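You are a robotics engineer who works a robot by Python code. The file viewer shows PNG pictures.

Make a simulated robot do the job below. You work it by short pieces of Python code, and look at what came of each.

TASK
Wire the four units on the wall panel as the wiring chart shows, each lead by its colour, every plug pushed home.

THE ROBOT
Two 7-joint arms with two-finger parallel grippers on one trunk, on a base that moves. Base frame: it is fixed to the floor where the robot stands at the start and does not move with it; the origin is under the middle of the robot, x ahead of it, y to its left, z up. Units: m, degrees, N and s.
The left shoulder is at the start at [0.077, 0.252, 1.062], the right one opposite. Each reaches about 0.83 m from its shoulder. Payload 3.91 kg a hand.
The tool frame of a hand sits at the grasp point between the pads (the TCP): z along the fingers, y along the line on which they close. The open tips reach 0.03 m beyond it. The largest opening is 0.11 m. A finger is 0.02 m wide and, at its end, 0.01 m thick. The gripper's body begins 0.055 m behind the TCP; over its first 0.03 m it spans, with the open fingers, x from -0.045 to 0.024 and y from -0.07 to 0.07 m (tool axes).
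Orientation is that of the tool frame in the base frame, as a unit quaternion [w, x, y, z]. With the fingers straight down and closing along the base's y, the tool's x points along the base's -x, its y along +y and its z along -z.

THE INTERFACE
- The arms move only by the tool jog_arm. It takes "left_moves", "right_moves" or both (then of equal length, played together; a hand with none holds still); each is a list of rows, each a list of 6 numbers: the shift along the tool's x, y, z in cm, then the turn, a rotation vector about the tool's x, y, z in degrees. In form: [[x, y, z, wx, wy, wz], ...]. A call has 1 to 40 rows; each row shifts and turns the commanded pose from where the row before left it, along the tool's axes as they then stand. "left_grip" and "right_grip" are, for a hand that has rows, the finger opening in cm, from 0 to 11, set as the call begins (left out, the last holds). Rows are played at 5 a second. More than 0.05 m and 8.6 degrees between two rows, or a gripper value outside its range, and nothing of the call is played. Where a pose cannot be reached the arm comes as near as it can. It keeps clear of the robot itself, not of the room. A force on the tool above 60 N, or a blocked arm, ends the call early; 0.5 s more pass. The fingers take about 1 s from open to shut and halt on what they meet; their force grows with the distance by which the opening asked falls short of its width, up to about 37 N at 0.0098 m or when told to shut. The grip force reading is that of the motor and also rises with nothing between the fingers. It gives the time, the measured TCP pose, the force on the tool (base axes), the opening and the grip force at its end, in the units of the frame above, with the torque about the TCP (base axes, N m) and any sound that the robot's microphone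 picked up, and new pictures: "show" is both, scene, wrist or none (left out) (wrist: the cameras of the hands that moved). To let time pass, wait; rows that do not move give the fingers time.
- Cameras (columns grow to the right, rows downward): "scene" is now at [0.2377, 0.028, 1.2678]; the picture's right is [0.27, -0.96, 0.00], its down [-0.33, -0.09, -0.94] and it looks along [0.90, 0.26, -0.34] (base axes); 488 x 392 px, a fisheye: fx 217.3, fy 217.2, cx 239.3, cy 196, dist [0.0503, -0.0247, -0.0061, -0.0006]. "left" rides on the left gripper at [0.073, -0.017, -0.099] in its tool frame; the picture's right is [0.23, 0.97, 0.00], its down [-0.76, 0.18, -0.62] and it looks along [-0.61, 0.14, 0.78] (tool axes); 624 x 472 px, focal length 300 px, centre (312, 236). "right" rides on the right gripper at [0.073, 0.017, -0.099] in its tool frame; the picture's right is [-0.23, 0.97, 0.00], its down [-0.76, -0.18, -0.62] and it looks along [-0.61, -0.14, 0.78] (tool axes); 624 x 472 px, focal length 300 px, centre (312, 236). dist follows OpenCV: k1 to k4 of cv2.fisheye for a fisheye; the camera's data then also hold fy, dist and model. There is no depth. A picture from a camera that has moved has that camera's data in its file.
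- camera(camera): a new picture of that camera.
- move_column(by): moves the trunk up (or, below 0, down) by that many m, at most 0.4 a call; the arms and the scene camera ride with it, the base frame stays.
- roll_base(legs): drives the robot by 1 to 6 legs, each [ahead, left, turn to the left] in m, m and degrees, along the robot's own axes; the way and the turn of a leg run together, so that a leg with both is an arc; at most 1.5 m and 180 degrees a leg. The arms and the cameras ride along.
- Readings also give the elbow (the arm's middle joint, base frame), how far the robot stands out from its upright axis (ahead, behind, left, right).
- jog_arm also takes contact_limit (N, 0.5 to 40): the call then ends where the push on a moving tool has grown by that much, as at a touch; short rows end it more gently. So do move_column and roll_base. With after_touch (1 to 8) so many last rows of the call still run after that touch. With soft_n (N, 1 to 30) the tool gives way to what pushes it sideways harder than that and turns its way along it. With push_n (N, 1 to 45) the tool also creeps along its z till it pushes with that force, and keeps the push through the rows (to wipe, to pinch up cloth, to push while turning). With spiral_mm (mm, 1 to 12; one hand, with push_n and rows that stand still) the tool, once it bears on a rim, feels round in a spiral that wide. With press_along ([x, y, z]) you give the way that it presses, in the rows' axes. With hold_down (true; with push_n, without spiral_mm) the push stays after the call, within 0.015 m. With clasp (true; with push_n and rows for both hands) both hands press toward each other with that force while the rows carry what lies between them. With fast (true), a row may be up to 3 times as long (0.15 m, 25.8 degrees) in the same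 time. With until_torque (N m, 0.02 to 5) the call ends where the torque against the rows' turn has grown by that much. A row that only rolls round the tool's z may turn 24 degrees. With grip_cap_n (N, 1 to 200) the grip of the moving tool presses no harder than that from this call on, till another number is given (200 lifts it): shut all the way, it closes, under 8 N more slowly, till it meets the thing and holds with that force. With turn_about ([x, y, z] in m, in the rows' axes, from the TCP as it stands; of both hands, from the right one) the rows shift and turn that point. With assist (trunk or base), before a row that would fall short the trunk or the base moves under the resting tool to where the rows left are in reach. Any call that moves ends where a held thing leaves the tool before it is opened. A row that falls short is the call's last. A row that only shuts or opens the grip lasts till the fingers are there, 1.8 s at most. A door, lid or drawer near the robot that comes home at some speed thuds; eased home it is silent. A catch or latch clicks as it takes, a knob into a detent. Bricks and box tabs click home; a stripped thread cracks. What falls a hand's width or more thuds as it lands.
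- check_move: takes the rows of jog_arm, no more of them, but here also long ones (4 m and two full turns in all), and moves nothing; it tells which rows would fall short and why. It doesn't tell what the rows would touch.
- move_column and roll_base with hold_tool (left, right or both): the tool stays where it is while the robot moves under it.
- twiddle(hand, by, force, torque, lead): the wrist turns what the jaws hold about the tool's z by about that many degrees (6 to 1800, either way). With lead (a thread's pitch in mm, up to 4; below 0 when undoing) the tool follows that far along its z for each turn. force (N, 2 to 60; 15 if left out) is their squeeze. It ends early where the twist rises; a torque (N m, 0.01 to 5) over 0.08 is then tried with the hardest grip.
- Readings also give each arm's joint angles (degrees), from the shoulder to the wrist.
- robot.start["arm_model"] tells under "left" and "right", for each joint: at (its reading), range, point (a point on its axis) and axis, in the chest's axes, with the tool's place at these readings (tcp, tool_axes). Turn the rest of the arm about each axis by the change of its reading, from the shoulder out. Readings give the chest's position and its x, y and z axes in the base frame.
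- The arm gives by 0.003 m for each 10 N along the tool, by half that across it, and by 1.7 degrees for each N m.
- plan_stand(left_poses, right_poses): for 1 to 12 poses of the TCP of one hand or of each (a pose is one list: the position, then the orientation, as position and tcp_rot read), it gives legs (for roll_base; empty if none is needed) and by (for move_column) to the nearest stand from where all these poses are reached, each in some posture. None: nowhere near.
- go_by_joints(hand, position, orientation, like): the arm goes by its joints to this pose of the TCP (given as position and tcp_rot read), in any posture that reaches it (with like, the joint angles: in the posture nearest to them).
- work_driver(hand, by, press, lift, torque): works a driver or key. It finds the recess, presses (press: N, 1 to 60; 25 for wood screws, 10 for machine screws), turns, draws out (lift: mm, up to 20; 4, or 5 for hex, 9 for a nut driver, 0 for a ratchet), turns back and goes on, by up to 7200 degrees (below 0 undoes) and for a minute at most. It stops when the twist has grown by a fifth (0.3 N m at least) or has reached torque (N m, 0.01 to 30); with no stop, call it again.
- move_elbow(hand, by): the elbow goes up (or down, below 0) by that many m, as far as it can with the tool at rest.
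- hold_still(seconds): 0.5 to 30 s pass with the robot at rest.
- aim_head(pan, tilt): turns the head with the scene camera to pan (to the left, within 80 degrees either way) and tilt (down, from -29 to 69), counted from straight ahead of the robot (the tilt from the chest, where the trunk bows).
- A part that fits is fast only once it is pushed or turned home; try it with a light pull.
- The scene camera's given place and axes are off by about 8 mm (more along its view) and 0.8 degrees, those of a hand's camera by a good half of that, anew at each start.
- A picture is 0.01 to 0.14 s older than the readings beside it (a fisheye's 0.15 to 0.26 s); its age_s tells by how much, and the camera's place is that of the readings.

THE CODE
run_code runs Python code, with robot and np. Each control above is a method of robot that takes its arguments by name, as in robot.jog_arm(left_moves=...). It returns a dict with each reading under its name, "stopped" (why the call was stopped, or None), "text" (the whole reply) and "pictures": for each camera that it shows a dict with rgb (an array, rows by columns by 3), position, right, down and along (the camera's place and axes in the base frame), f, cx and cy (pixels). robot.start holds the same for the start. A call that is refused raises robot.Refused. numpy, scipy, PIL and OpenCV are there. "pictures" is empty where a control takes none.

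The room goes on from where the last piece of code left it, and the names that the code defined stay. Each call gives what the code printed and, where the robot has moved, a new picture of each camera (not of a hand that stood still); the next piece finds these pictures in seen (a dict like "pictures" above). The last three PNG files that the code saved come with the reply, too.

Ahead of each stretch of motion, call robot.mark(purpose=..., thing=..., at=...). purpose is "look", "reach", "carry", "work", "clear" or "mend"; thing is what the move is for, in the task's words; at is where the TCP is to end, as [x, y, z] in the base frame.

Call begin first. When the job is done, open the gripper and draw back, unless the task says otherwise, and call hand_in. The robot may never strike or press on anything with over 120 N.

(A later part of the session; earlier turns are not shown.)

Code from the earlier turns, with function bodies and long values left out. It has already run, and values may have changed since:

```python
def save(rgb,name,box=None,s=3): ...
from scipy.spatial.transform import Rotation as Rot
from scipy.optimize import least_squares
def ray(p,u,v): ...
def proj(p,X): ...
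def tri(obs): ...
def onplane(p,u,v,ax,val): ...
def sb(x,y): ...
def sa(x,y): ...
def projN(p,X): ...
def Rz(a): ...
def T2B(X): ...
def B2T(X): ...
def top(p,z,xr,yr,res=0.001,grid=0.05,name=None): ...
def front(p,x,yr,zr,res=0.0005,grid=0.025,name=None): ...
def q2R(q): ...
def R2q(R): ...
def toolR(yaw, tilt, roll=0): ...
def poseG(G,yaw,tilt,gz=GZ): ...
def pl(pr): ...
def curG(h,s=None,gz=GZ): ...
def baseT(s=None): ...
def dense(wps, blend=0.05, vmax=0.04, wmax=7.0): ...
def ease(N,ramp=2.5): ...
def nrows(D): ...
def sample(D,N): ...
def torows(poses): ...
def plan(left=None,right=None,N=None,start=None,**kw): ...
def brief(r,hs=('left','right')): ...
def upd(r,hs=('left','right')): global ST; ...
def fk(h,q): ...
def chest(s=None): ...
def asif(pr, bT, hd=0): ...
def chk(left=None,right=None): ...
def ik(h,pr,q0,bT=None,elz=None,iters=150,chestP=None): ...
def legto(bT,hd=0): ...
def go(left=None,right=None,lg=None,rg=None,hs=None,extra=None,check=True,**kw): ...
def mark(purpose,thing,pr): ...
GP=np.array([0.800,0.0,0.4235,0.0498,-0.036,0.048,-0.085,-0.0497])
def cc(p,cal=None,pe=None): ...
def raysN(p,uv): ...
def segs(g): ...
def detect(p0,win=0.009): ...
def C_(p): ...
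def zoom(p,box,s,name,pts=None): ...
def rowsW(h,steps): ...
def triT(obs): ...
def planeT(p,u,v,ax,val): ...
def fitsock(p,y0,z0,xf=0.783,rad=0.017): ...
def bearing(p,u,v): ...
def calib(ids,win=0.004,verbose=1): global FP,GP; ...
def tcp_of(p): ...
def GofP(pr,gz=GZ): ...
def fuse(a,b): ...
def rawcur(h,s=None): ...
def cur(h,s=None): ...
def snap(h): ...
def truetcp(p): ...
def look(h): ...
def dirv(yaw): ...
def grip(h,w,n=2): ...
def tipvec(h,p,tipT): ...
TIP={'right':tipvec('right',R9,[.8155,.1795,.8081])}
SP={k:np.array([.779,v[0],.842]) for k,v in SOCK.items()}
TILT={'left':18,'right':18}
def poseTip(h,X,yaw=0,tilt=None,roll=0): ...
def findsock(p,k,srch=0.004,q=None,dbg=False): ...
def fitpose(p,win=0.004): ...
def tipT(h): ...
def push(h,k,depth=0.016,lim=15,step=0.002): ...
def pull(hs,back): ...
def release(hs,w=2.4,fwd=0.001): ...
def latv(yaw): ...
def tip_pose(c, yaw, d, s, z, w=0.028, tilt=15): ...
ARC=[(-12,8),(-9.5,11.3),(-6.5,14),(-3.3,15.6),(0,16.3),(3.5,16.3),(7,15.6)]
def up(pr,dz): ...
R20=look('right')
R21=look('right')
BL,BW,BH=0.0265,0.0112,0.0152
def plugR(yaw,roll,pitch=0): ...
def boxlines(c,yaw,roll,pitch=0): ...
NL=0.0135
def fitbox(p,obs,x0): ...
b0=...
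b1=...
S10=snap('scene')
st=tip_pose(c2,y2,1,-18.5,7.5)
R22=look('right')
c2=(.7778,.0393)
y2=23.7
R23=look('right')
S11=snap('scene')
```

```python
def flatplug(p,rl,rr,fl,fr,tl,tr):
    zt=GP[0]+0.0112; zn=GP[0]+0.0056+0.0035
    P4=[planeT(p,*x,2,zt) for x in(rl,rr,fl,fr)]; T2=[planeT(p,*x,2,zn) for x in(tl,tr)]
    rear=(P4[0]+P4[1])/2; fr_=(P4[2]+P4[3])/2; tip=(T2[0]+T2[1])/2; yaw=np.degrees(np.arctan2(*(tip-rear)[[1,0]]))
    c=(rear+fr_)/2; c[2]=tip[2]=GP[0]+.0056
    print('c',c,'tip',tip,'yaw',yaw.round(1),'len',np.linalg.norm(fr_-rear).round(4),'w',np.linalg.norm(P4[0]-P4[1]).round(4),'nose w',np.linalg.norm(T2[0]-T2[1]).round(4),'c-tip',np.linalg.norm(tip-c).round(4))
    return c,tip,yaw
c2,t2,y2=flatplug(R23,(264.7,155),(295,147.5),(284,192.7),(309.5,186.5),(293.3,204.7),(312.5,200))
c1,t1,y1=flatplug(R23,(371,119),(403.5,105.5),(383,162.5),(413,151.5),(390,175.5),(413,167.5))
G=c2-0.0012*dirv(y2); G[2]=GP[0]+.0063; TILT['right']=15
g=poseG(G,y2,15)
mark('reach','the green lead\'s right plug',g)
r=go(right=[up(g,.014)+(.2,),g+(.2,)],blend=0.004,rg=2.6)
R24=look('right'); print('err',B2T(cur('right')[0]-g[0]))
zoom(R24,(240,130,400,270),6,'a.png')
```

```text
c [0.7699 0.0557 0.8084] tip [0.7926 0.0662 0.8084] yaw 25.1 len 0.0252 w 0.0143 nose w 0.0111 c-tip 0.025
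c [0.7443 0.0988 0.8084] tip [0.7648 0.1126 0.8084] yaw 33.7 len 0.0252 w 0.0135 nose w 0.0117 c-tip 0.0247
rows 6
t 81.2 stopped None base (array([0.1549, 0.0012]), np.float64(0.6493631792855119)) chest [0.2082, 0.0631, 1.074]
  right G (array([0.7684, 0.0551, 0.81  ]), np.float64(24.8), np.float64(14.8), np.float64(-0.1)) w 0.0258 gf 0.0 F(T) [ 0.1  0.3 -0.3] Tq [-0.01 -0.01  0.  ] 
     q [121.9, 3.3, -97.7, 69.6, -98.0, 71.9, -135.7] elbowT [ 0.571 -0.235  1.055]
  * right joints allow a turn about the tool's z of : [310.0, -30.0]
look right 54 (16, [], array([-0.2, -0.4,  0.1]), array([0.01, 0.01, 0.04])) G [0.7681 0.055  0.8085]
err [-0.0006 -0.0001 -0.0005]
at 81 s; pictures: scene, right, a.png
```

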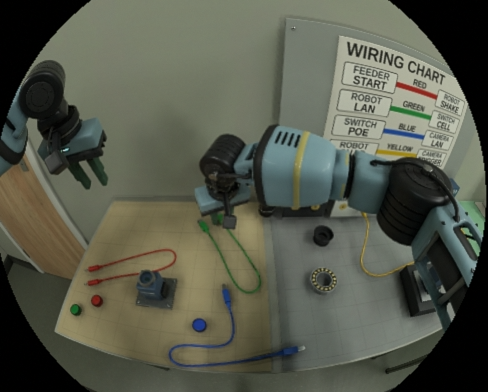

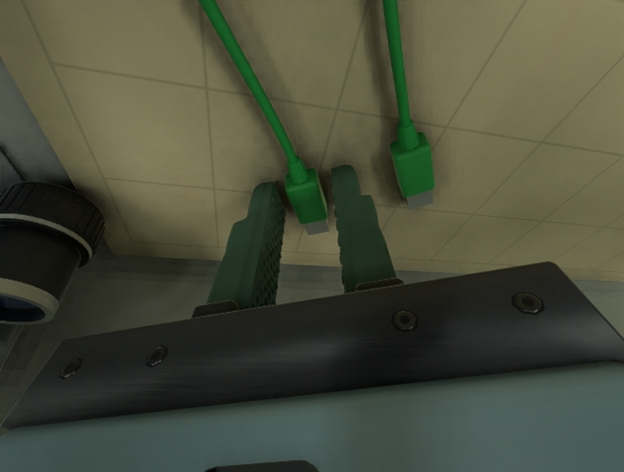

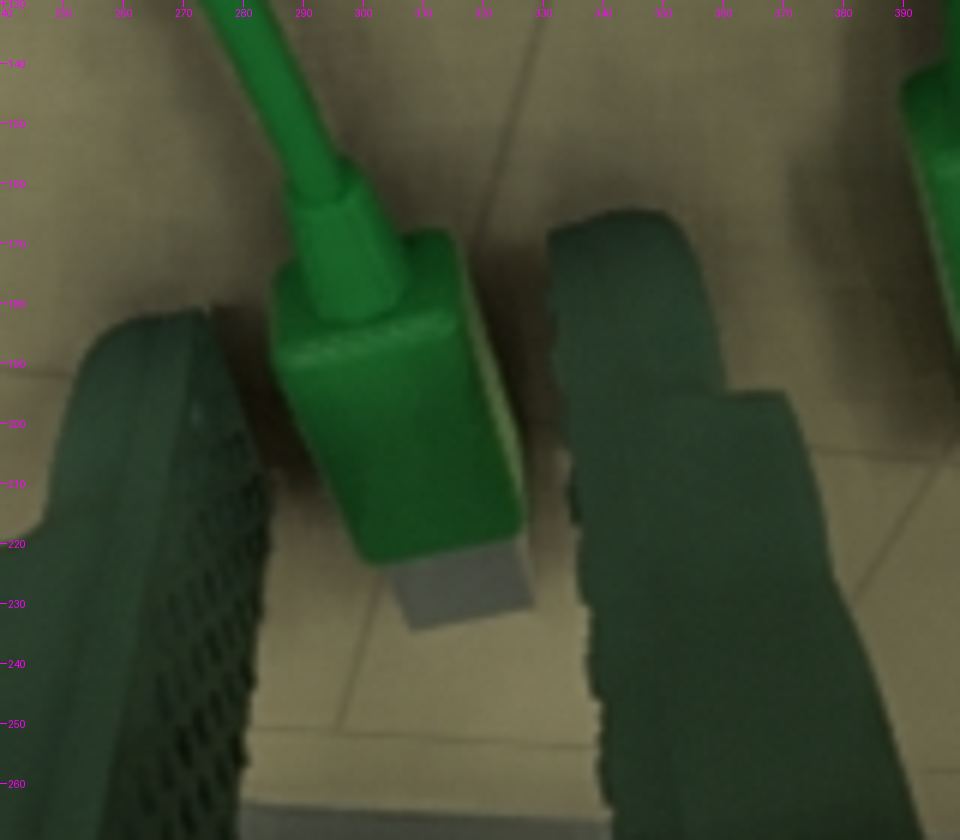

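```python
c2,t2,y2=flatplug(R24,(284.7,189),(317,181.5),(300,224),(327.5,218.5),(308,234.7),(328.3,230.5))
r=grip('right',0); R25=look('right'); assert r['right_gripper_width']>0.012
TIP['right']=tipvec('right',R24,t2); print(TIP)
G1=c1-0.0012*dirv(y1); G1[2]=GP[0]+.0063
endR=poseG([.70,-.13,.93],3,15); hovL=poseG(G1+[-.008,-.005,.05],y1,15)
mark('carry','the green lead',endR)
r=go(right=[poseG(G+[-.008,-.003,.05],25,15)+(.6,),poseG([.725,-.03,.91],14,15),endR],left=[poseG([.69,.27,.99],18,15),poseG([.725,.14,.91],30,15),hovL],lg=2.6,N=14)
L13=look('left'); R26=look('right')
zoom(L13,(260,80,400,200),7,'a.png'); zoom(R25,(240,130,400,270),6,'b.png'); zoom(R26,(240,130,400,270),6,'c.png')
```

```text
c [0.7694 0.0557 0.8084] tip [0.7928 0.0661 0.8084] yaw 24.2 len 0.0258 w 0.0147 nose w 0.0114 c-tip 0.0256
t 82.0 stopped None base (array([0.1549, 0.0012]), np.float64(0.6493631792855119)) chest [0.2082, 0.0631, 1.074]
  right G (array([0.7689, 0.0552, 0.8092]), np.float64(24.8), np.float64(14.8), np.float64(-0.1)) w 0.0138 gf 36.3 F(T) [-1.2  0.1  0.4] Tq [ 0.02  0.06 -0.01] 
     q [122.0, 3.3, -97.7, 69.6, -97.9, 71.9, -135.7] elbowT [ 0.571 -0.235  1.055]
  * left_mean force : [-0.17, -0.16, 0.2]
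  * right_mean force : [0.02, 0.24, 0.02]
  * right joints allow a turn about the tool's z of : [310.0, -30.0]
look right 55 (17, [], array([ 0. , -0. , -0.3]), array([-0.  ,  0.01,  0.02])) G [0.7683 0.0549 0.8092]
{'right': array([-0.0261,  0.    ,  0.0331]), 'left': array([-0.0245,  0.    ,  0.034 ])}
rows 14
t 85.3 stopped None base (array([0.1549, 0.0012]), np.float64(0.6493631792855119)) chest [0.2076, 0.0628, 1.0735]
  left G (array([0.7336, 0.0921, 0.8596]), np.float64(33.9), np.float64(15.3), np.float64(-0.1)) w 0.0259 gf 0.0 F(T) [0.7 0.3 0.2] Tq [ 0.01 -0.04  0.  ] 
     q [124.7, 19.4, -92.6, 90.1, 77.5, -91.8, 103.7] elbowT [0.554 0.339 1.076]
  right G (array([ 0.701 , -0.1294,  0.9299]), np.float64(3.5), np.float64(15.2), np.float64(-0.4)) w 0.0138 gf 37.3 F(T) [ 0.   0.4 -0.4] Tq [ 0.04 -0.02  0.01] 
     q [136.0, 34.8, -94.2, 106.3, -92.4, 85.3, -111.2] elbowT [ 0.522 -0.411  1.131]
  * left joints allow a turn about the tool's z of : [270.0, -70.0]
  * right joints allow a turn about the tool's z of : [280.0, -60.0]
look left 56 (37, [], array([-0.2,  0. ,  0.3]), array([ 0.01, -0.05,  0.05])) G [0.7342 0.0925 0.8597]
look right 57 (28, ['SHAKE', 'RLAN'], array([0.9, 0.3, 0. ]), array([-0.02, -0.03, -0.05])) G [ 0.7013 -0.1289  0.9301]
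at 85 s; pictures: scene, right, left, a.png, b.png, c.png
```

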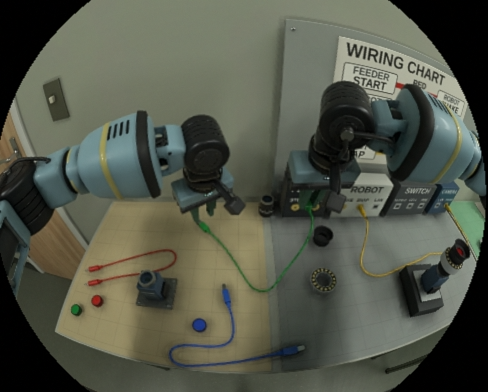

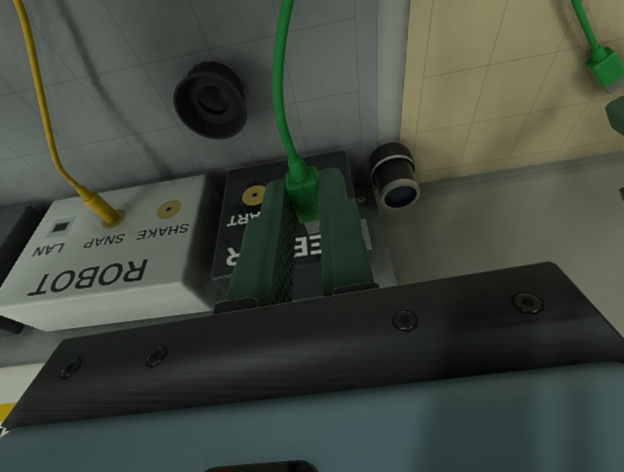

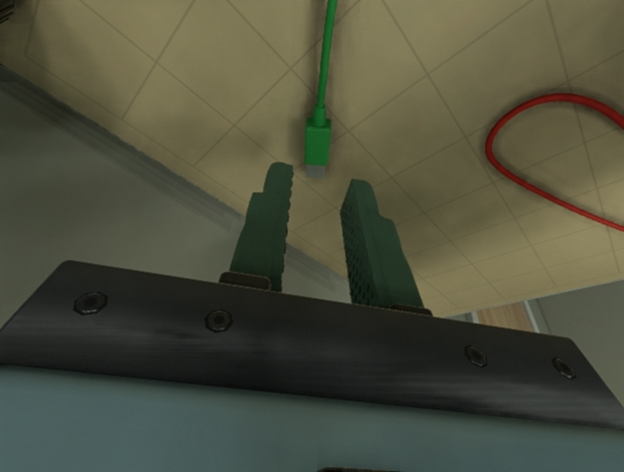

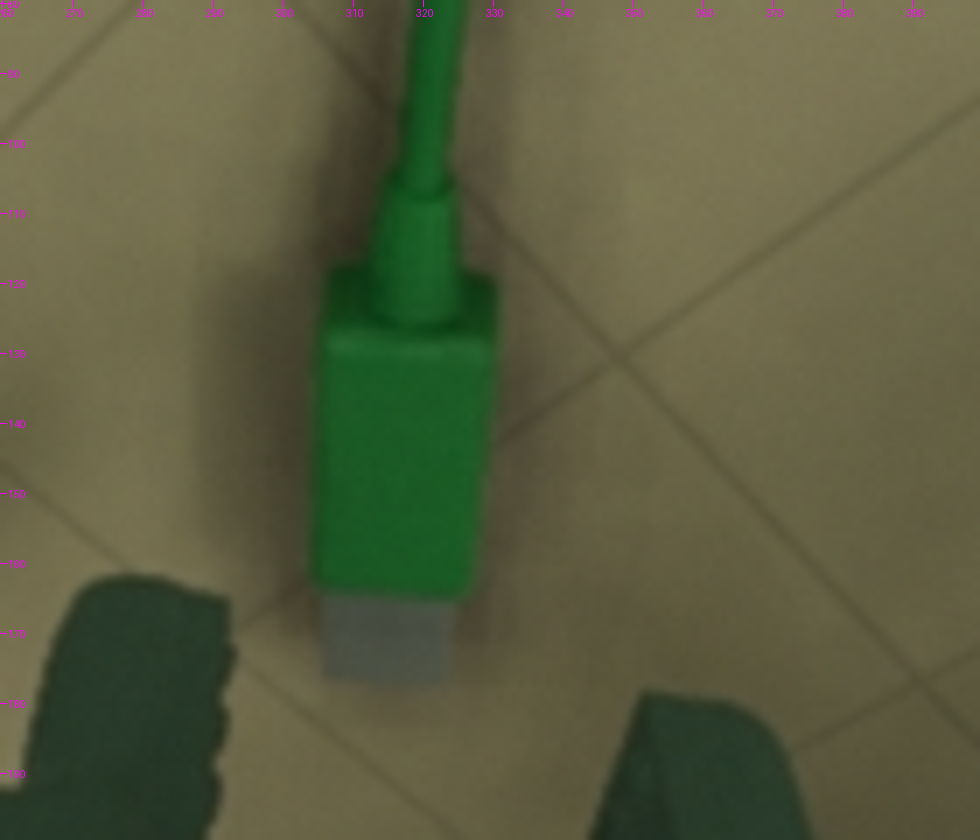

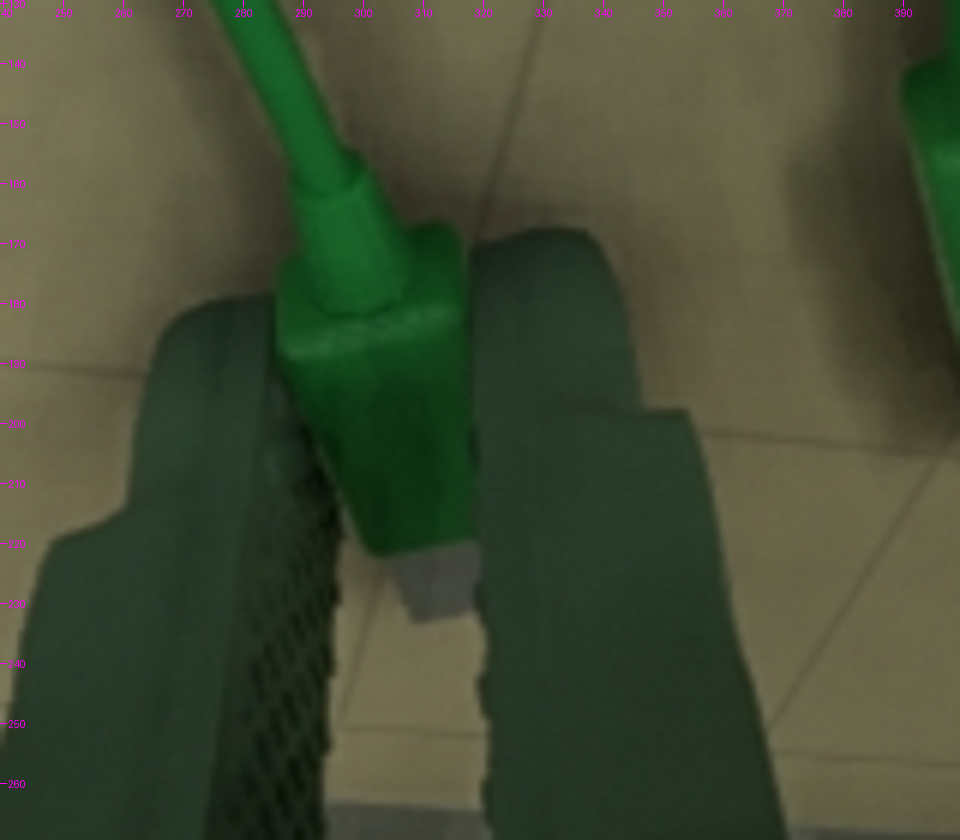

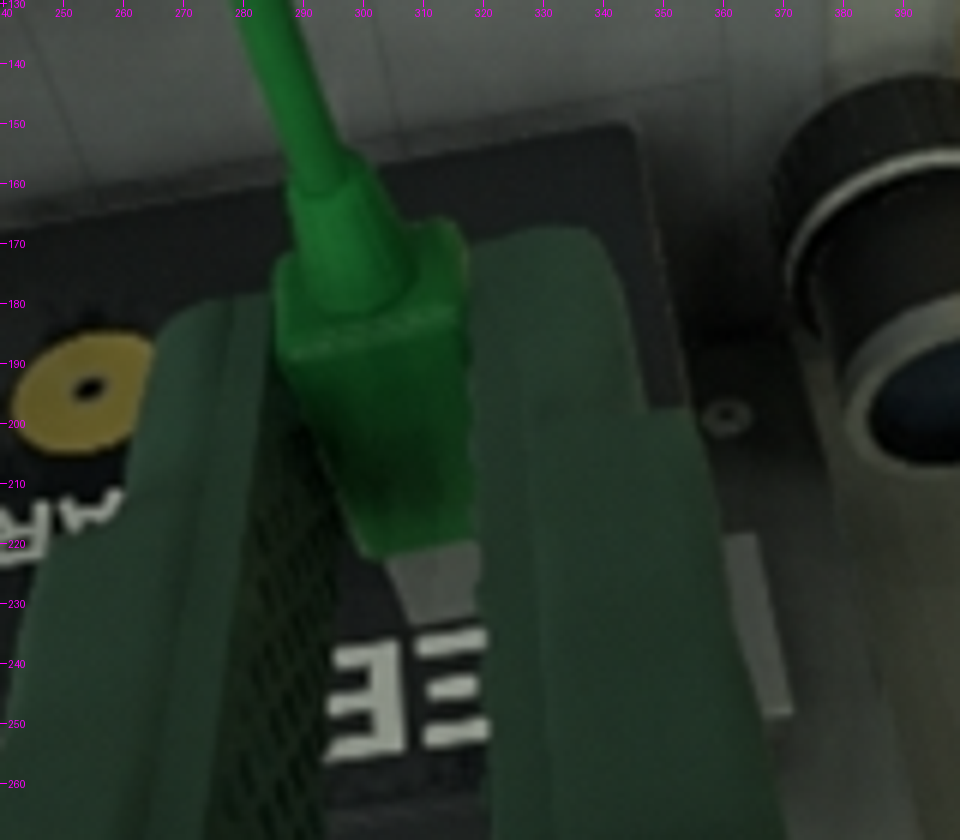

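```python
TIP['right']=tipvec('right',R25,t2); print(TIP)
c1,t1,y1=flatplug(L13,(305,128.3),(330.3,129),(303.7,164),(327,165.5),(305.7,176.5),(323.7,177.7))
G1=c1-0.0015*dirv(y1); G1[2]=GP[0]+.0063; TILT['left']=15
g=poseG(G1,y1,15)
mark('reach','the green lead\'s left plug',g)
r=go(left=[up(g,.022)+(.5,),g+(.3,)],blend=0.01)
L14=look('left'); print('err',B2T(cur('left')[0]-g[0]))
zoom(L14,(250,130,400,270),6,'a.png')
```

```text
{'right': array([-0.0258,  0.    ,  0.0336]), 'left': array([-0.0245,  0.    ,  0.034 ])}
c [0.7432 0.0978 0.8084] tip [0.761  0.1154 0.8084] yaw 44.7 len 0.0256 w 0.014 nose w 0.0119 c-tip 0.0251
rows 8
t 87.2 stopped None base (array([0.1549, 0.0012]), np.float64(0.6493631792855119)) chest [0.2075, 0.064, 1.0755]
  left G (array([0.7442, 0.0969, 0.808 ]), np.float64(44.5), np.float64(14.8), np.float64(0.2)) w 0.0259 gf 0.1 F(T) [ 0.8 -0.7 -0.2] Tq [ 0.    0.   -0.01] 
     q [120.0, 17.1, -95.1, 84.4, 74.9, -89.7, 112.1] elbowT [0.557 0.329 1.047]
  * left joints allow a turn about the tool's z of : [280.0, -60.0]
look left 58 (20, [], array([ 0.5,  0.1, -0.1]), array([ 0.05, -0.02, -0.05])) G [0.7428 0.0965 0.8082]
err [ 0.0008 -0.0002 -0.0008]
at 87 s; pictures: scene, left, a.png
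```

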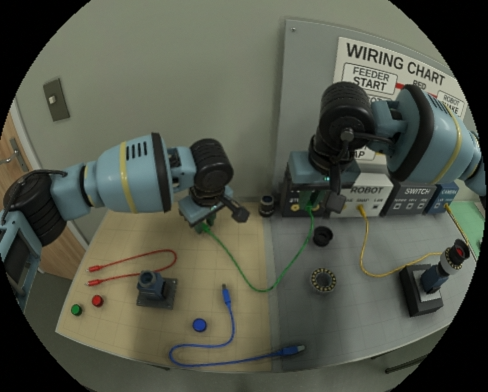

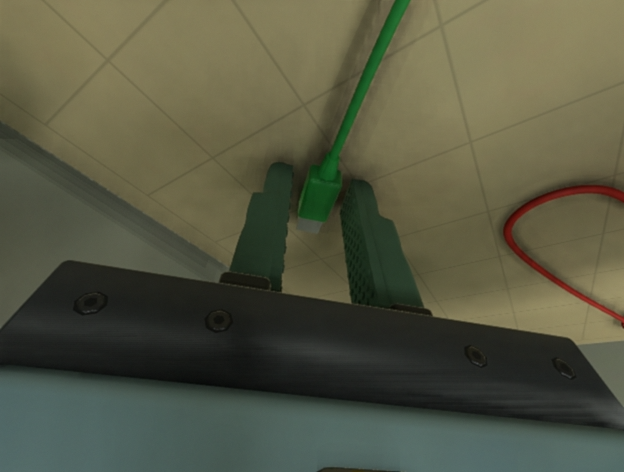

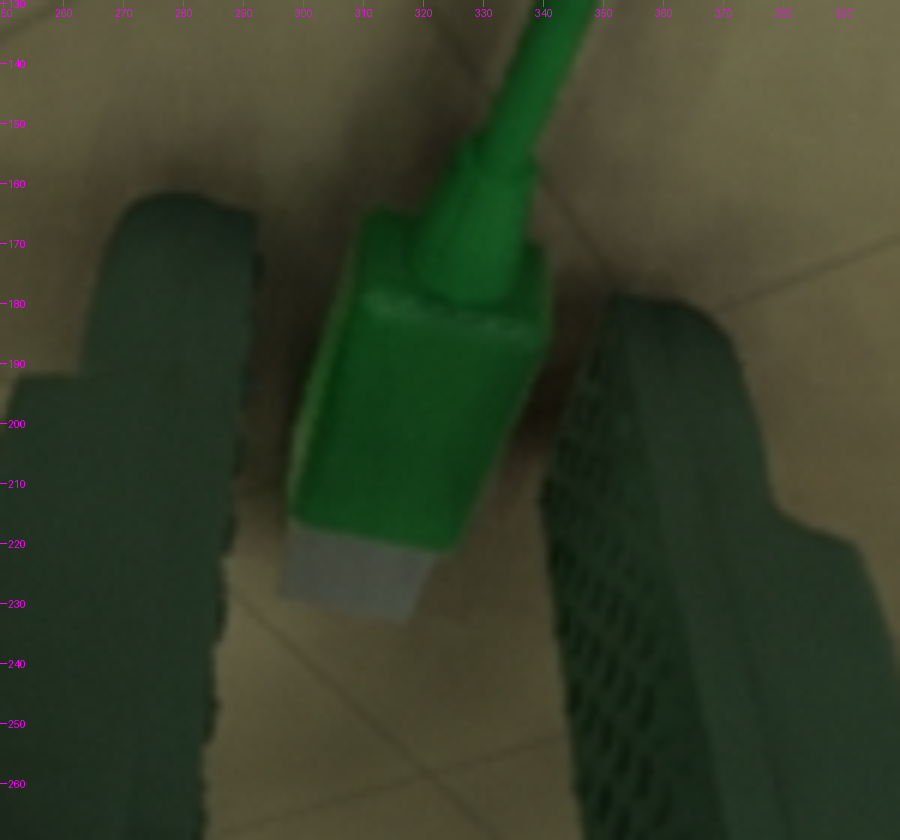

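```python
c1,t1,y1=flatplug(L14,(309,179),(341,185.3),(297.3,216.3),(325,222),(296,229),(317,233.5))
r=grip('left',0); L15=look('left'); assert r['left_gripper_width']>0.012
TIP['left']=tipvec('left',L15,t1); print(TIP)
eL=poseG([.72,.067,1.06],0,15); eR=poseG([.72,-.16,1.06],0,15)
mark('carry','the green lead',eL)
r=go(left=[poseG(G1+[-.004,-.004,.06],42,15)+(.6,),poseG([.715,.075,.98],15,15),eL],right=[poseG([.705,-.15,1.0],1,15),eR])
L16=look('left'); S12=snap('scene'); save(S12['rgb'],'a.png',(100,60,440,392),3)
zoom(L15,(250,130,400,270),6,'b.png');zoom(L16,(250,130,400,270),6,'c.png')
```

```text
c [0.7431 0.0972 0.8084] tip [0.7614 0.1156 0.8084] yaw 44.8 len 0.0258 w 0.0141 nose w 0.0116 c-tip 0.0259
t 88.2 stopped None base (array([0.1549, 0.0012]), np.float64(0.6493631792855119)) chest [0.2075, 0.064, 1.0755]
  left G (array([0.7441, 0.0968, 0.808 ]), np.float64(44.5), np.float64(14.8), np.float64(0.2)) w 0.0135 gf 37.1 F(T) [ 0.1 -0.  -0.2] Tq [ 0.01 -0.06  0.02] 
     q [120.0, 17.1, -95.1, 84.4, 74.9, -89.7, 112.1] elbowT [0.557 0.329 1.047]
  * left_mean force : [-0.39, -0.09, 0.11]
  * right_mean force : [0.16, 0.26, -0.2]
  * left joints allow a turn about the tool's z of : [280.0, -60.0]
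look left 59 (22, [], array([ 0.5,  0.1, -0.1]), array([ 0.05, -0.02, -0.05])) G [0.7427 0.0964 0.8082]
{'right': array([-0.0258,  0.    ,  0.0336]), 'left': array([-0.026 ,  0.    ,  0.0327])}
rows 12
t 91.1 stopped None base (array([0.1549, 0.0012]), np.float64(0.6493631792855119)) chest [0.2074, 0.0637, 1.0721]
  left G (array([0.7205, 0.0673, 1.0592]), np.float64(0.5), np.float64(15.2), np.float64(0.1)) w 0.0135 gf 37.4 F(T) [-0.2  0.4  1.1] Tq [ 0.    0.05 -0.02] 
     q [140.9, 17.5, -79.9, 84.0, 92.2, -101.6, 66.7] elbowT [0.54  0.332 1.169]
  right G (array([ 0.7196, -0.1593,  1.0609]), np.float64(-0.1), np.float64(14.9), np.float64(0.3)) w 0.0138 gf 37.3 F(T) [ 0.1 -0.  -0.4] Tq [0.   0.   0.02] 
     q [147.0, 34.3, -88.3, 93.3, -81.4, 96.7, -119.7] elbowT [ 0.506 -0.412  1.181]
  * left joints allow a turn about the tool's z of : [230.0, -100.0]
  * right joints allow a turn about the tool's z of : [290.0, -50.0]
look left 60 (41, [], array([ 0.1,  0.5, -0.3]), array([-0.01, -0.05,  0.14])) G [0.7203 0.0667 1.0598]
at 91 s; pictures: scene, right, left, a.png, b.png, c.png
```

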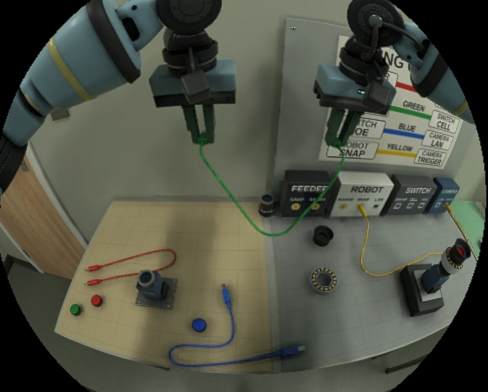

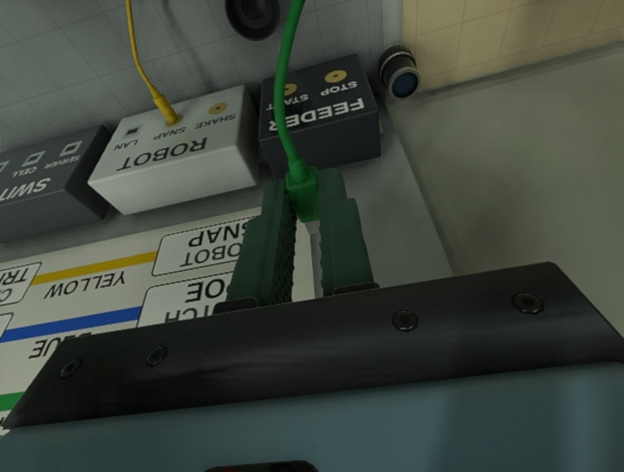

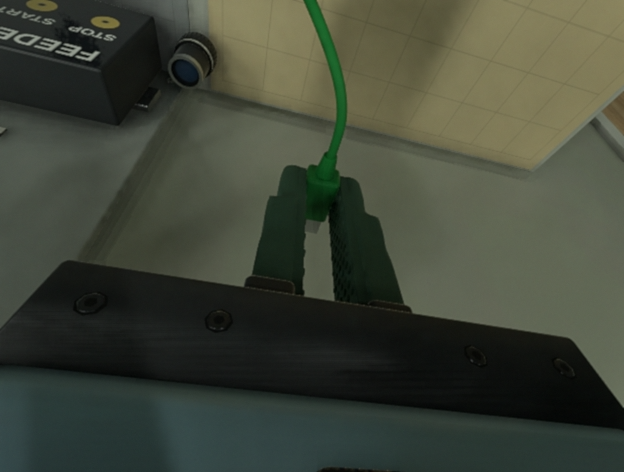

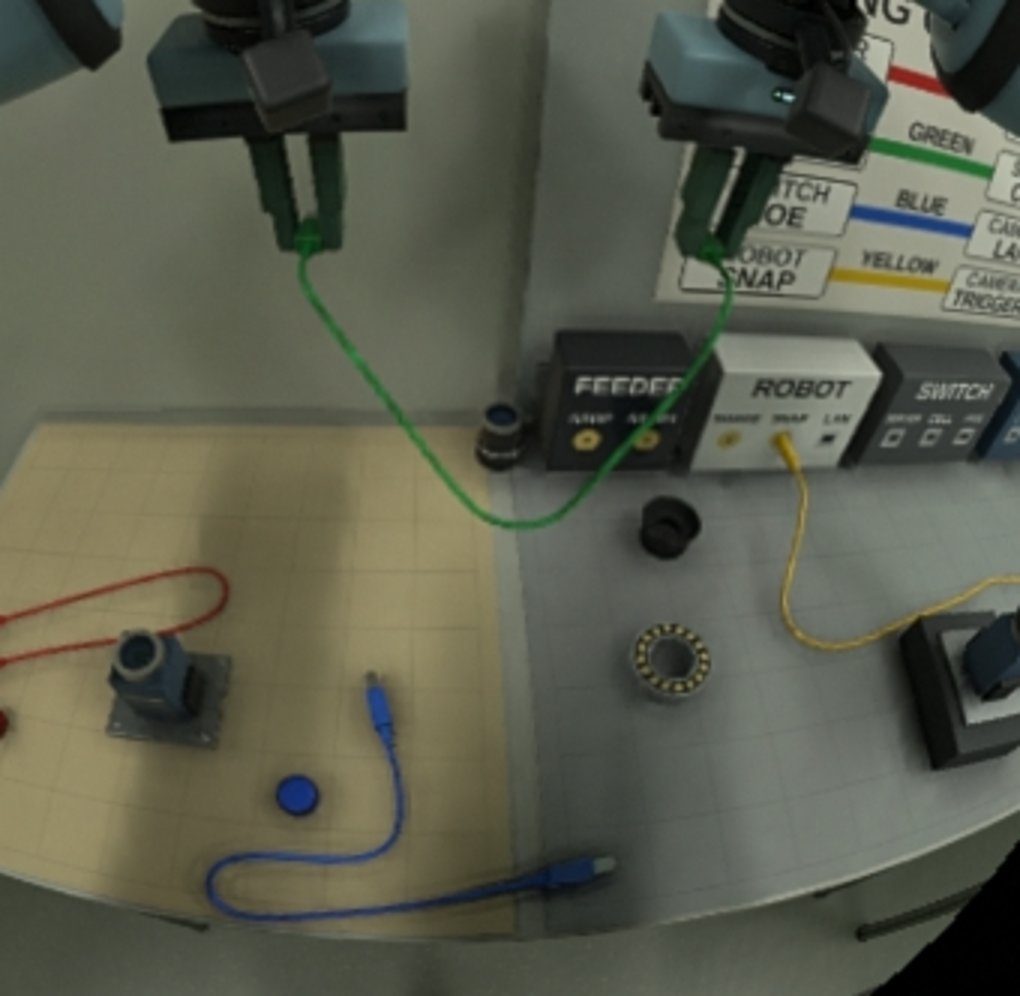

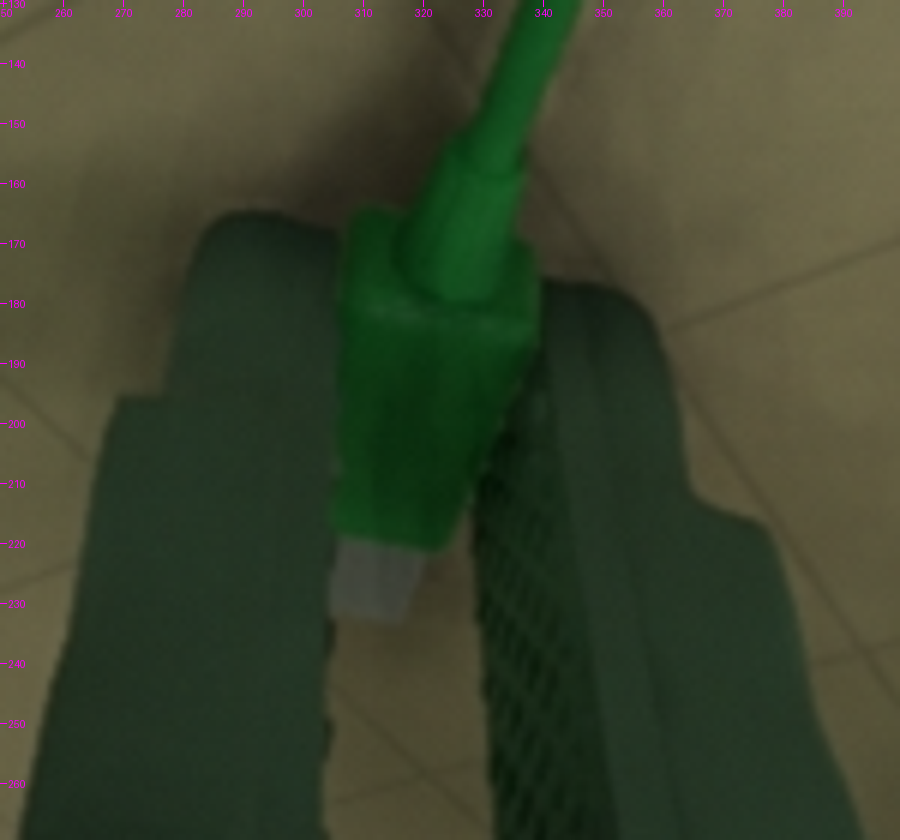

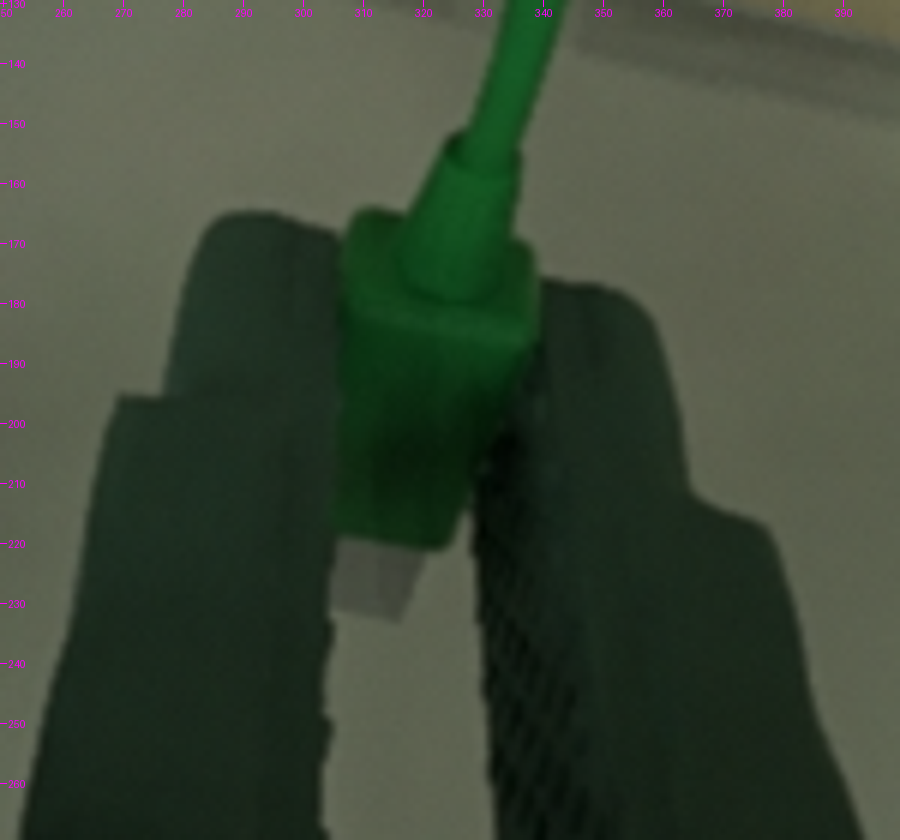

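```python
pL=poseTip('left',SP['RLAN']-[.007,0,0])
mark('carry','the green lead, to ROBOT LAN and SWITCH CELL',pL)
r=robot.roll_base(legs=[legto((0.155,-0.43))]); upd(r)
L17=look('left'); R27=look('right')
r=go(left=[poseG([.70,-.365,.96],0,15),poseG([.708,-.365,.865],0,15)+(.8,),pL+(.4,)],right=[poseG([.70,-.585,.96],0,15),poseG([.715,-.575,.87],0,15)+(.7,)],blend=0.03)
L18=look('left'); R28=look('right'); S13=snap('scene')
print(tipT('left')-SP['RLAN'])
zoom(L18,(240,130,400,290),5,'a.png',[[SP['RLAN']],[tipT('left')]]); save(S13['rgb'],'b.png',(60,100,440,392),3)
```

```text
t 95.4 stopped None base (array([ 0.1598, -0.436 ]), np.float64(0.4493631792855126)) chest [0.3347, -0.3538, 1.0725]
  left G (array([ 0.7239, -0.3693,  1.06  ]), np.float64(0.6), np.float64(15.3), np.float64(0.2)) w 0.0135 gf 37.2 F(T) [ 0.7 -0.1 -0.8] Tq [ 0.    0.   -0.03] 
     q [140.9, 17.5, -79.9, 84.0, 92.2, -101.6, 66.7] elbowT [ 0.541 -0.106  1.173]
  right G (array([ 0.7225, -0.5971,  1.0604]), np.float64(-0.1), np.float64(14.7), np.float64(0.4)) w 0.0138 gf 37.2 F(T) [ 0.3 -0.6 -0.2] Tq [ 0.04 -0.01  0.  ] 
     q [147.0, 34.3, -88.3, 93.3, -81.4, 96.6, -119.7] elbowT [ 0.504 -0.844  1.184]
look left 62 (13, ['RLAN', 'SERVER', 'CELL', 'POE'], array([-0. ,  0. , -0.5]), array([ 0.02, -0.13,  0.04])) G [ 0.7229 -0.3686  1.0598]
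look right 63 (6, ['RLAN', 'SERVER', 'CELL', 'POE'], array([ 0.9, -0.1, -0. ]), array([-0.01, -0.04,  0.  ])) G [ 0.7219 -0.5954  1.0606]
rows 10
t 98.4 stopped None base (array([ 0.1597, -0.4355]), np.float64(0.4493631792855126)) chest [0.3336, -0.3534, 1.071]
  left G (array([ 0.7384, -0.3638,  0.8519]), np.float64(-0.0), np.float64(14.8), np.float64(0.2)) w 0.0135 gf 37.3 F(T) [ 0.9 -0.5 -0.7] Tq [ 0.01 -0.03  0.02] 
     q [122.8, 21.5, -90.6, 92.8, 76.4, -85.0, 71.3] elbowT [ 0.555 -0.082  1.064]
  right G (array([ 0.715 , -0.5757,  0.8697]), np.float64(-0.1), np.float64(14.9), np.float64(0.3)) w 0.0138 gf 36.9 F(T) [0.1 0.1 0.3] Tq [-0.   -0.01  0.01] 
     q [130.4, 35.9, -97.2, 105.7, -98.4, 80.7, -108.5] elbowT [ 0.525 -0.852  1.097]
  * left joints allow a turn about the tool's z of : [240.0, -100.0]
  * right joints allow a turn about the tool's z of : [280.0, -60.0]
look left 64 (11, ['START', 'SHAKE', 'SERVER', 'CELL'], array([0.2, 0. , 0.4]), array([-0.03,  0.  ,  0.04])) G [ 0.7379 -0.3635  0.8519]
look right 65 (20, ['SERVER', 'CELL'], array([ 0. ,  0.3, -0.2]), array([-0.03,  0.02, -0.04])) G [ 0.7153 -0.5754  0.8694]
[-0.0065 -0.0005 -0.0005]
at 98 s; pictures: scene, right, left, a.png, b.png
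```

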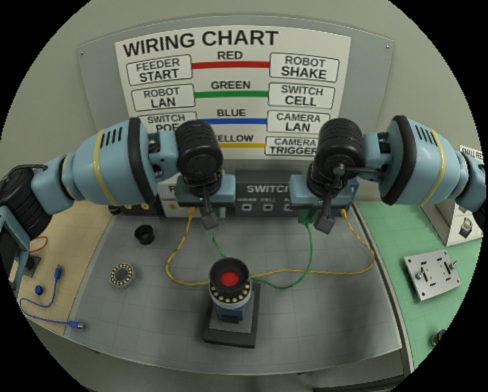

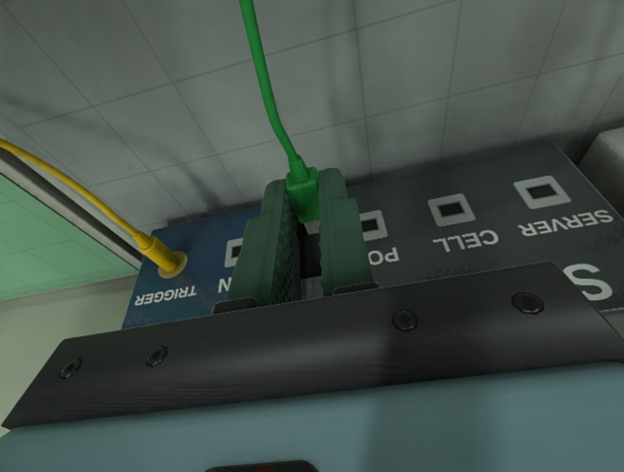

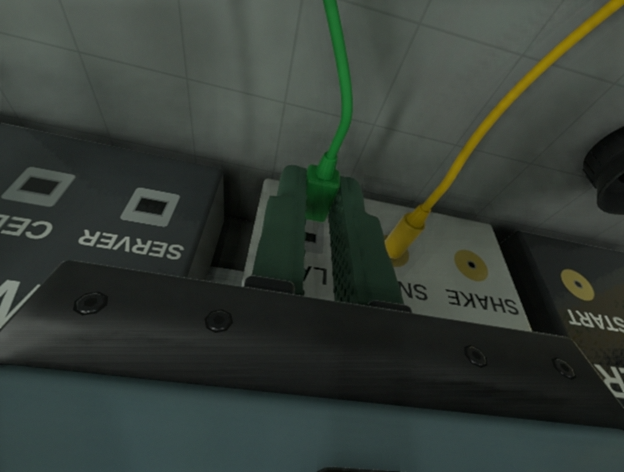

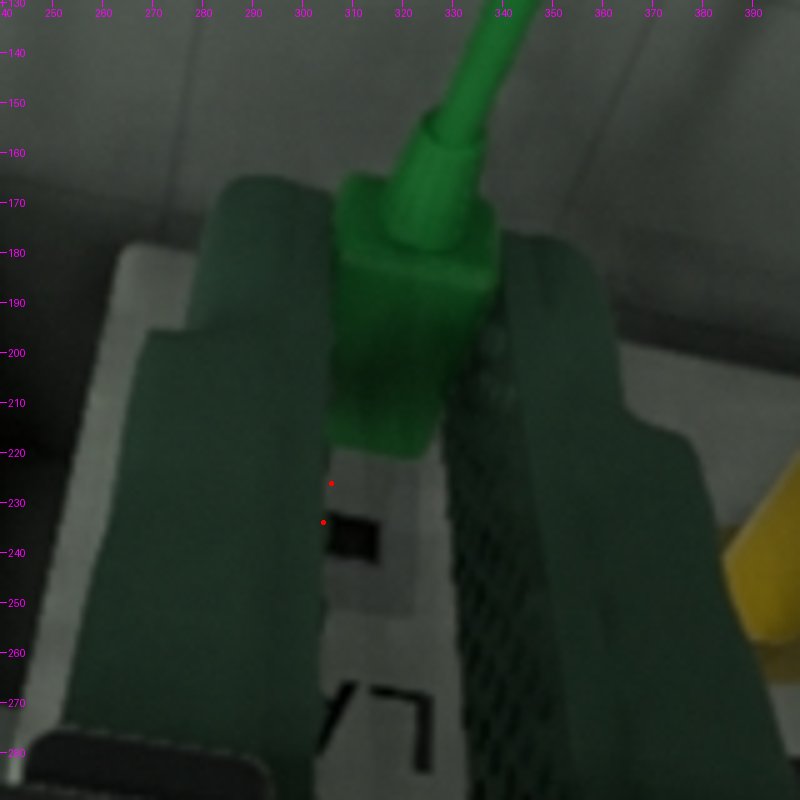

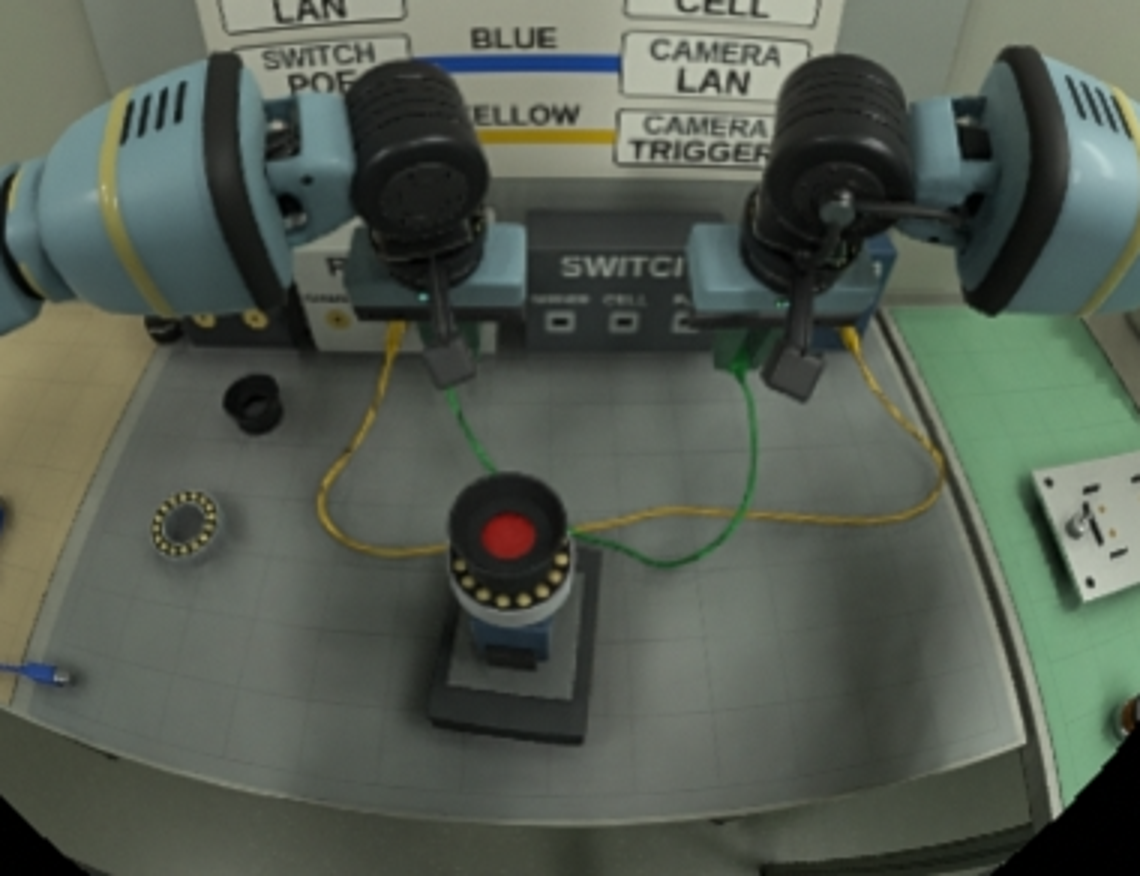

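```python
mark('work','the green lead\'s plug into ROBOT LAN',poseTip('left',SP['RLAN']+[.013,0,0]))
L19=push('left','RLAN',depth=0.016)
zoom(L19,(240,130,400,290),5,'a.png')
```

```text
t 101.2 stopped None base (array([ 0.1597, -0.4355]), np.float64(0.4493631792855126)) chest [0.3335, -0.3514, 1.0714]
  left G (array([ 0.7561, -0.363 ,  0.8528]), np.float64(-0.2), np.float64(13.9), np.float64(0.3)) w 0.0135 gf 37.0 F(T) [-10.7   0.1  -1.5] Tq [-0.02  0.33 -0.03] 
     q [122.5, 19.8, -90.0, 87.1, 77.3, -84.8, 67.1] elbowT [ 0.555 -0.093  1.059]
  * left joints allow a turn about the tool's z of : [240.0, -120.0]
  * heard : snap
look left 67 (6, ['SHAKE', 'SERVER'], array([-0.6,  0.1,  0.6]), array([ 0.  , -0.05, -0.08])) G [ 0.7565 -0.363   0.8524]
tip-socket [ 0.0121  0.     -0.0004]
at 101 s; pictures: scene, left, a.png
```

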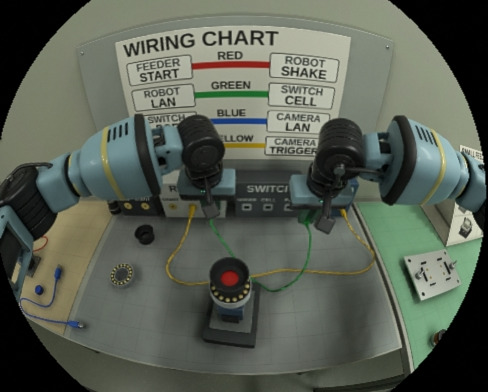

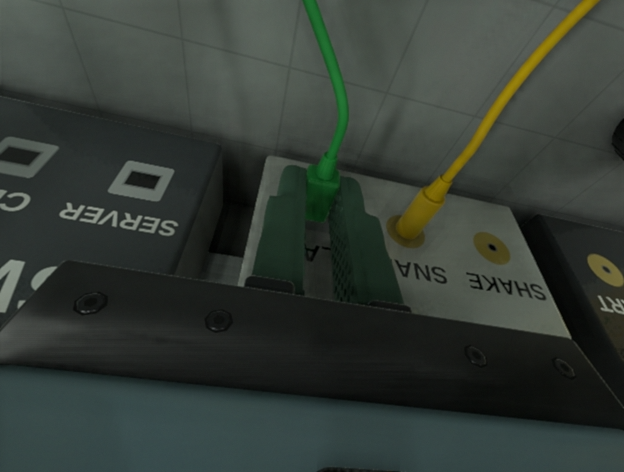

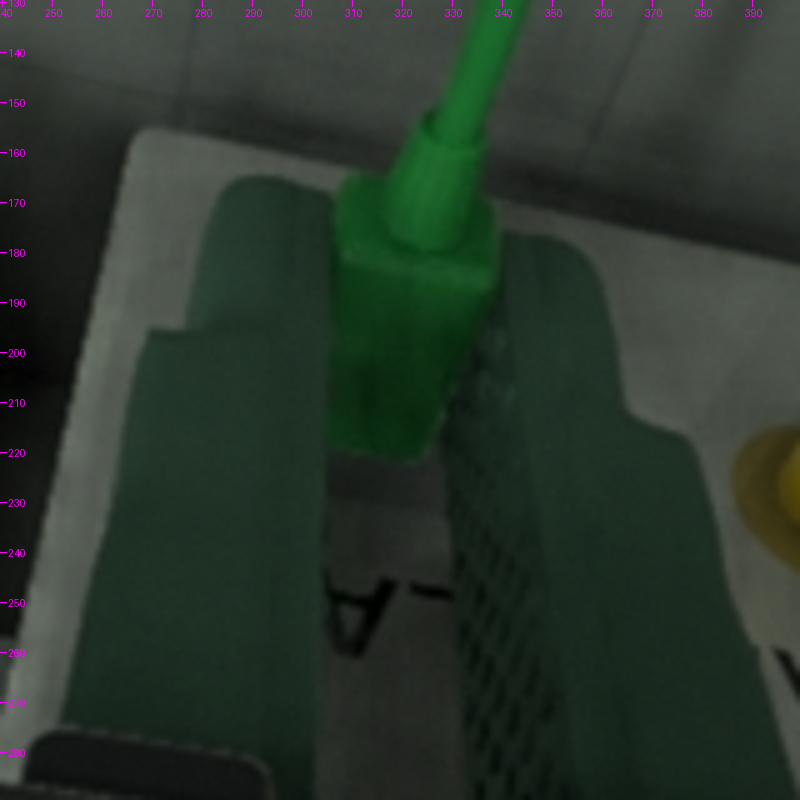

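```python
mark('work','light pull on the green lead\'s plug in ROBOT LAN',poseTip('left',SP['RLAN']+[.012,0,0]))
r=pull(['left'],{'left':.007}); L20=look('left'); print(tipT('left')-SP['RLAN'])
```

```text
t 103.0 stopped None base (array([ 0.1597, -0.4355]), np.float64(0.4493631792855126)) chest [0.3369, -0.3528, 1.0722]
  left G (array([ 0.7561, -0.3621,  0.8523]), np.float64(0.1), np.float64(15.2), np.float64(-0.3)) w 0.0135 gf 37.2 F(T) [ 6.7 -3.5 -3.1] Tq [-0.08 -0.08 -0.09] 
     q [122.3, 20.5, -90.0, 88.9, 75.9, -84.2, 68.7] elbowT [ 0.553 -0.09   1.06 ]
  * left_mean force : [5.75, -1.27, -2.95]
  * right_mean force : [-0.08, -0.08, 0.12]
  * left joints allow a turn about the tool's z of : [240.0, -120.0]
left mean F(T) [ 5.15 -2.86 -2.95]
look left 68 (5, ['SHAKE', 'SERVER'], array([-0.6, -0.3,  0.5]), array([-0.01, -0.04,  0.08])) G [ 0.7564 -0.3631  0.852 ]
[ 0.012   0.     -0.0003]
at 103 s; pictures: scene
```

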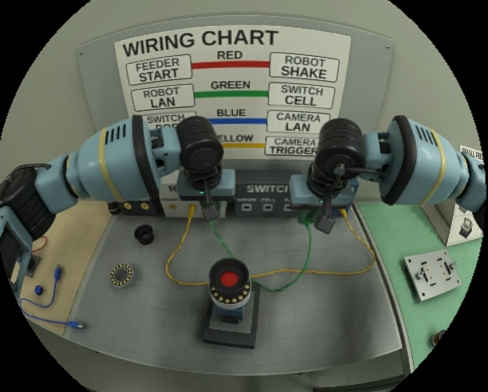

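```python
eL=poseG([.66,-.24,.99],10,15); pR=poseTip('right',SP['CELL']-[.007,0,0])
mark('clear','the green lead\'s plug in ROBOT LAN',eL)
release(['left'],w=2.6,fwd=.002)
mark('carry','the green lead\'s plug, to SWITCH CELL',pR)
r=go(left=[poseG([.745,-.363,.905],0,15)+(.5,),poseG([.71,-.31,.965],4,15),eL],right=[poseG([.716,-.56,.868],0,15)+(.08,),poseG([.722,-.50,.856],0,15)+(.6,),pR+(.3,)],lg=2.8,blend=0.03)
R29=look('right'); print(tipT('right')-SP['CELL'])
zoom(R29,(230,130,390,290),5,'a.png',[[SP['CELL']],[tipT('right')]])
```

```text
t 103.6 stopped None base (array([ 0.1596, -0.4355]), np.float64(0.4493631792855126)) chest [0.3349, -0.3527, 1.0711]
  left G (array([ 0.7558, -0.3617,  0.8525]), np.float64(0.3), np.float64(14.6), np.float64(-0.2)) w 0.0258 gf 0.1 F(T) [-1.3  0.2  0.6] Tq [-0.    0.02 -0.02] 
     q [122.3, 20.6, -89.8, 88.6, 76.4, -84.4, 68.3] elbowT [ 0.554 -0.087  1.063]
  * left joints allow a turn about the tool's z of : [240.0, -120.0]
rows 13
t 106.7 stopped None base (array([ 0.1597, -0.4355]), np.float64(0.4493631792855126)) chest [0.3348, -0.3527, 1.0715]
  left G (array([ 0.6608, -0.2424,  0.9906]), np.float64(9.6), np.float64(15.6), np.float64(0.1)) w 0.0278 gf 0.1 F(T) [0.2 0.3 0. ] Tq [ 0.02 -0.01  0.  ] 
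     q [136.2, 42.8, -82.0, 113.9, 91.0, -99.2, 79.7] elbowT [0.485 0.026 1.129]
  right G (array([ 0.7363, -0.4956,  0.8539]), np.float64(0.2), np.float64(15.2), np.float64(-0.2)) w 0.0138 gf 36.4 F(T) [-0.6 -0.5 -0.3] Tq [-0.02 -0.06 -0.01] 
     q [128.6, 21.7, -98.1, 94.2, -99.3, 79.7, -105.7] elbowT [ 0.559 -0.777  1.091]
  * left joints allow a turn about the tool's z of : [250.0, -90.0]
  * right joints allow a turn about the tool's z of : [290.0, -60.0]
look right 69 (16, ['SERVER', 'CLAN'], array([-0.1,  0. ,  0.1]), array([-0.02, -0.01, -0.02])) G [ 0.7363 -0.496   0.8538]
[-0.0079  0.0002  0.0006]
at 107 s; pictures: scene, right, left, a.png
```

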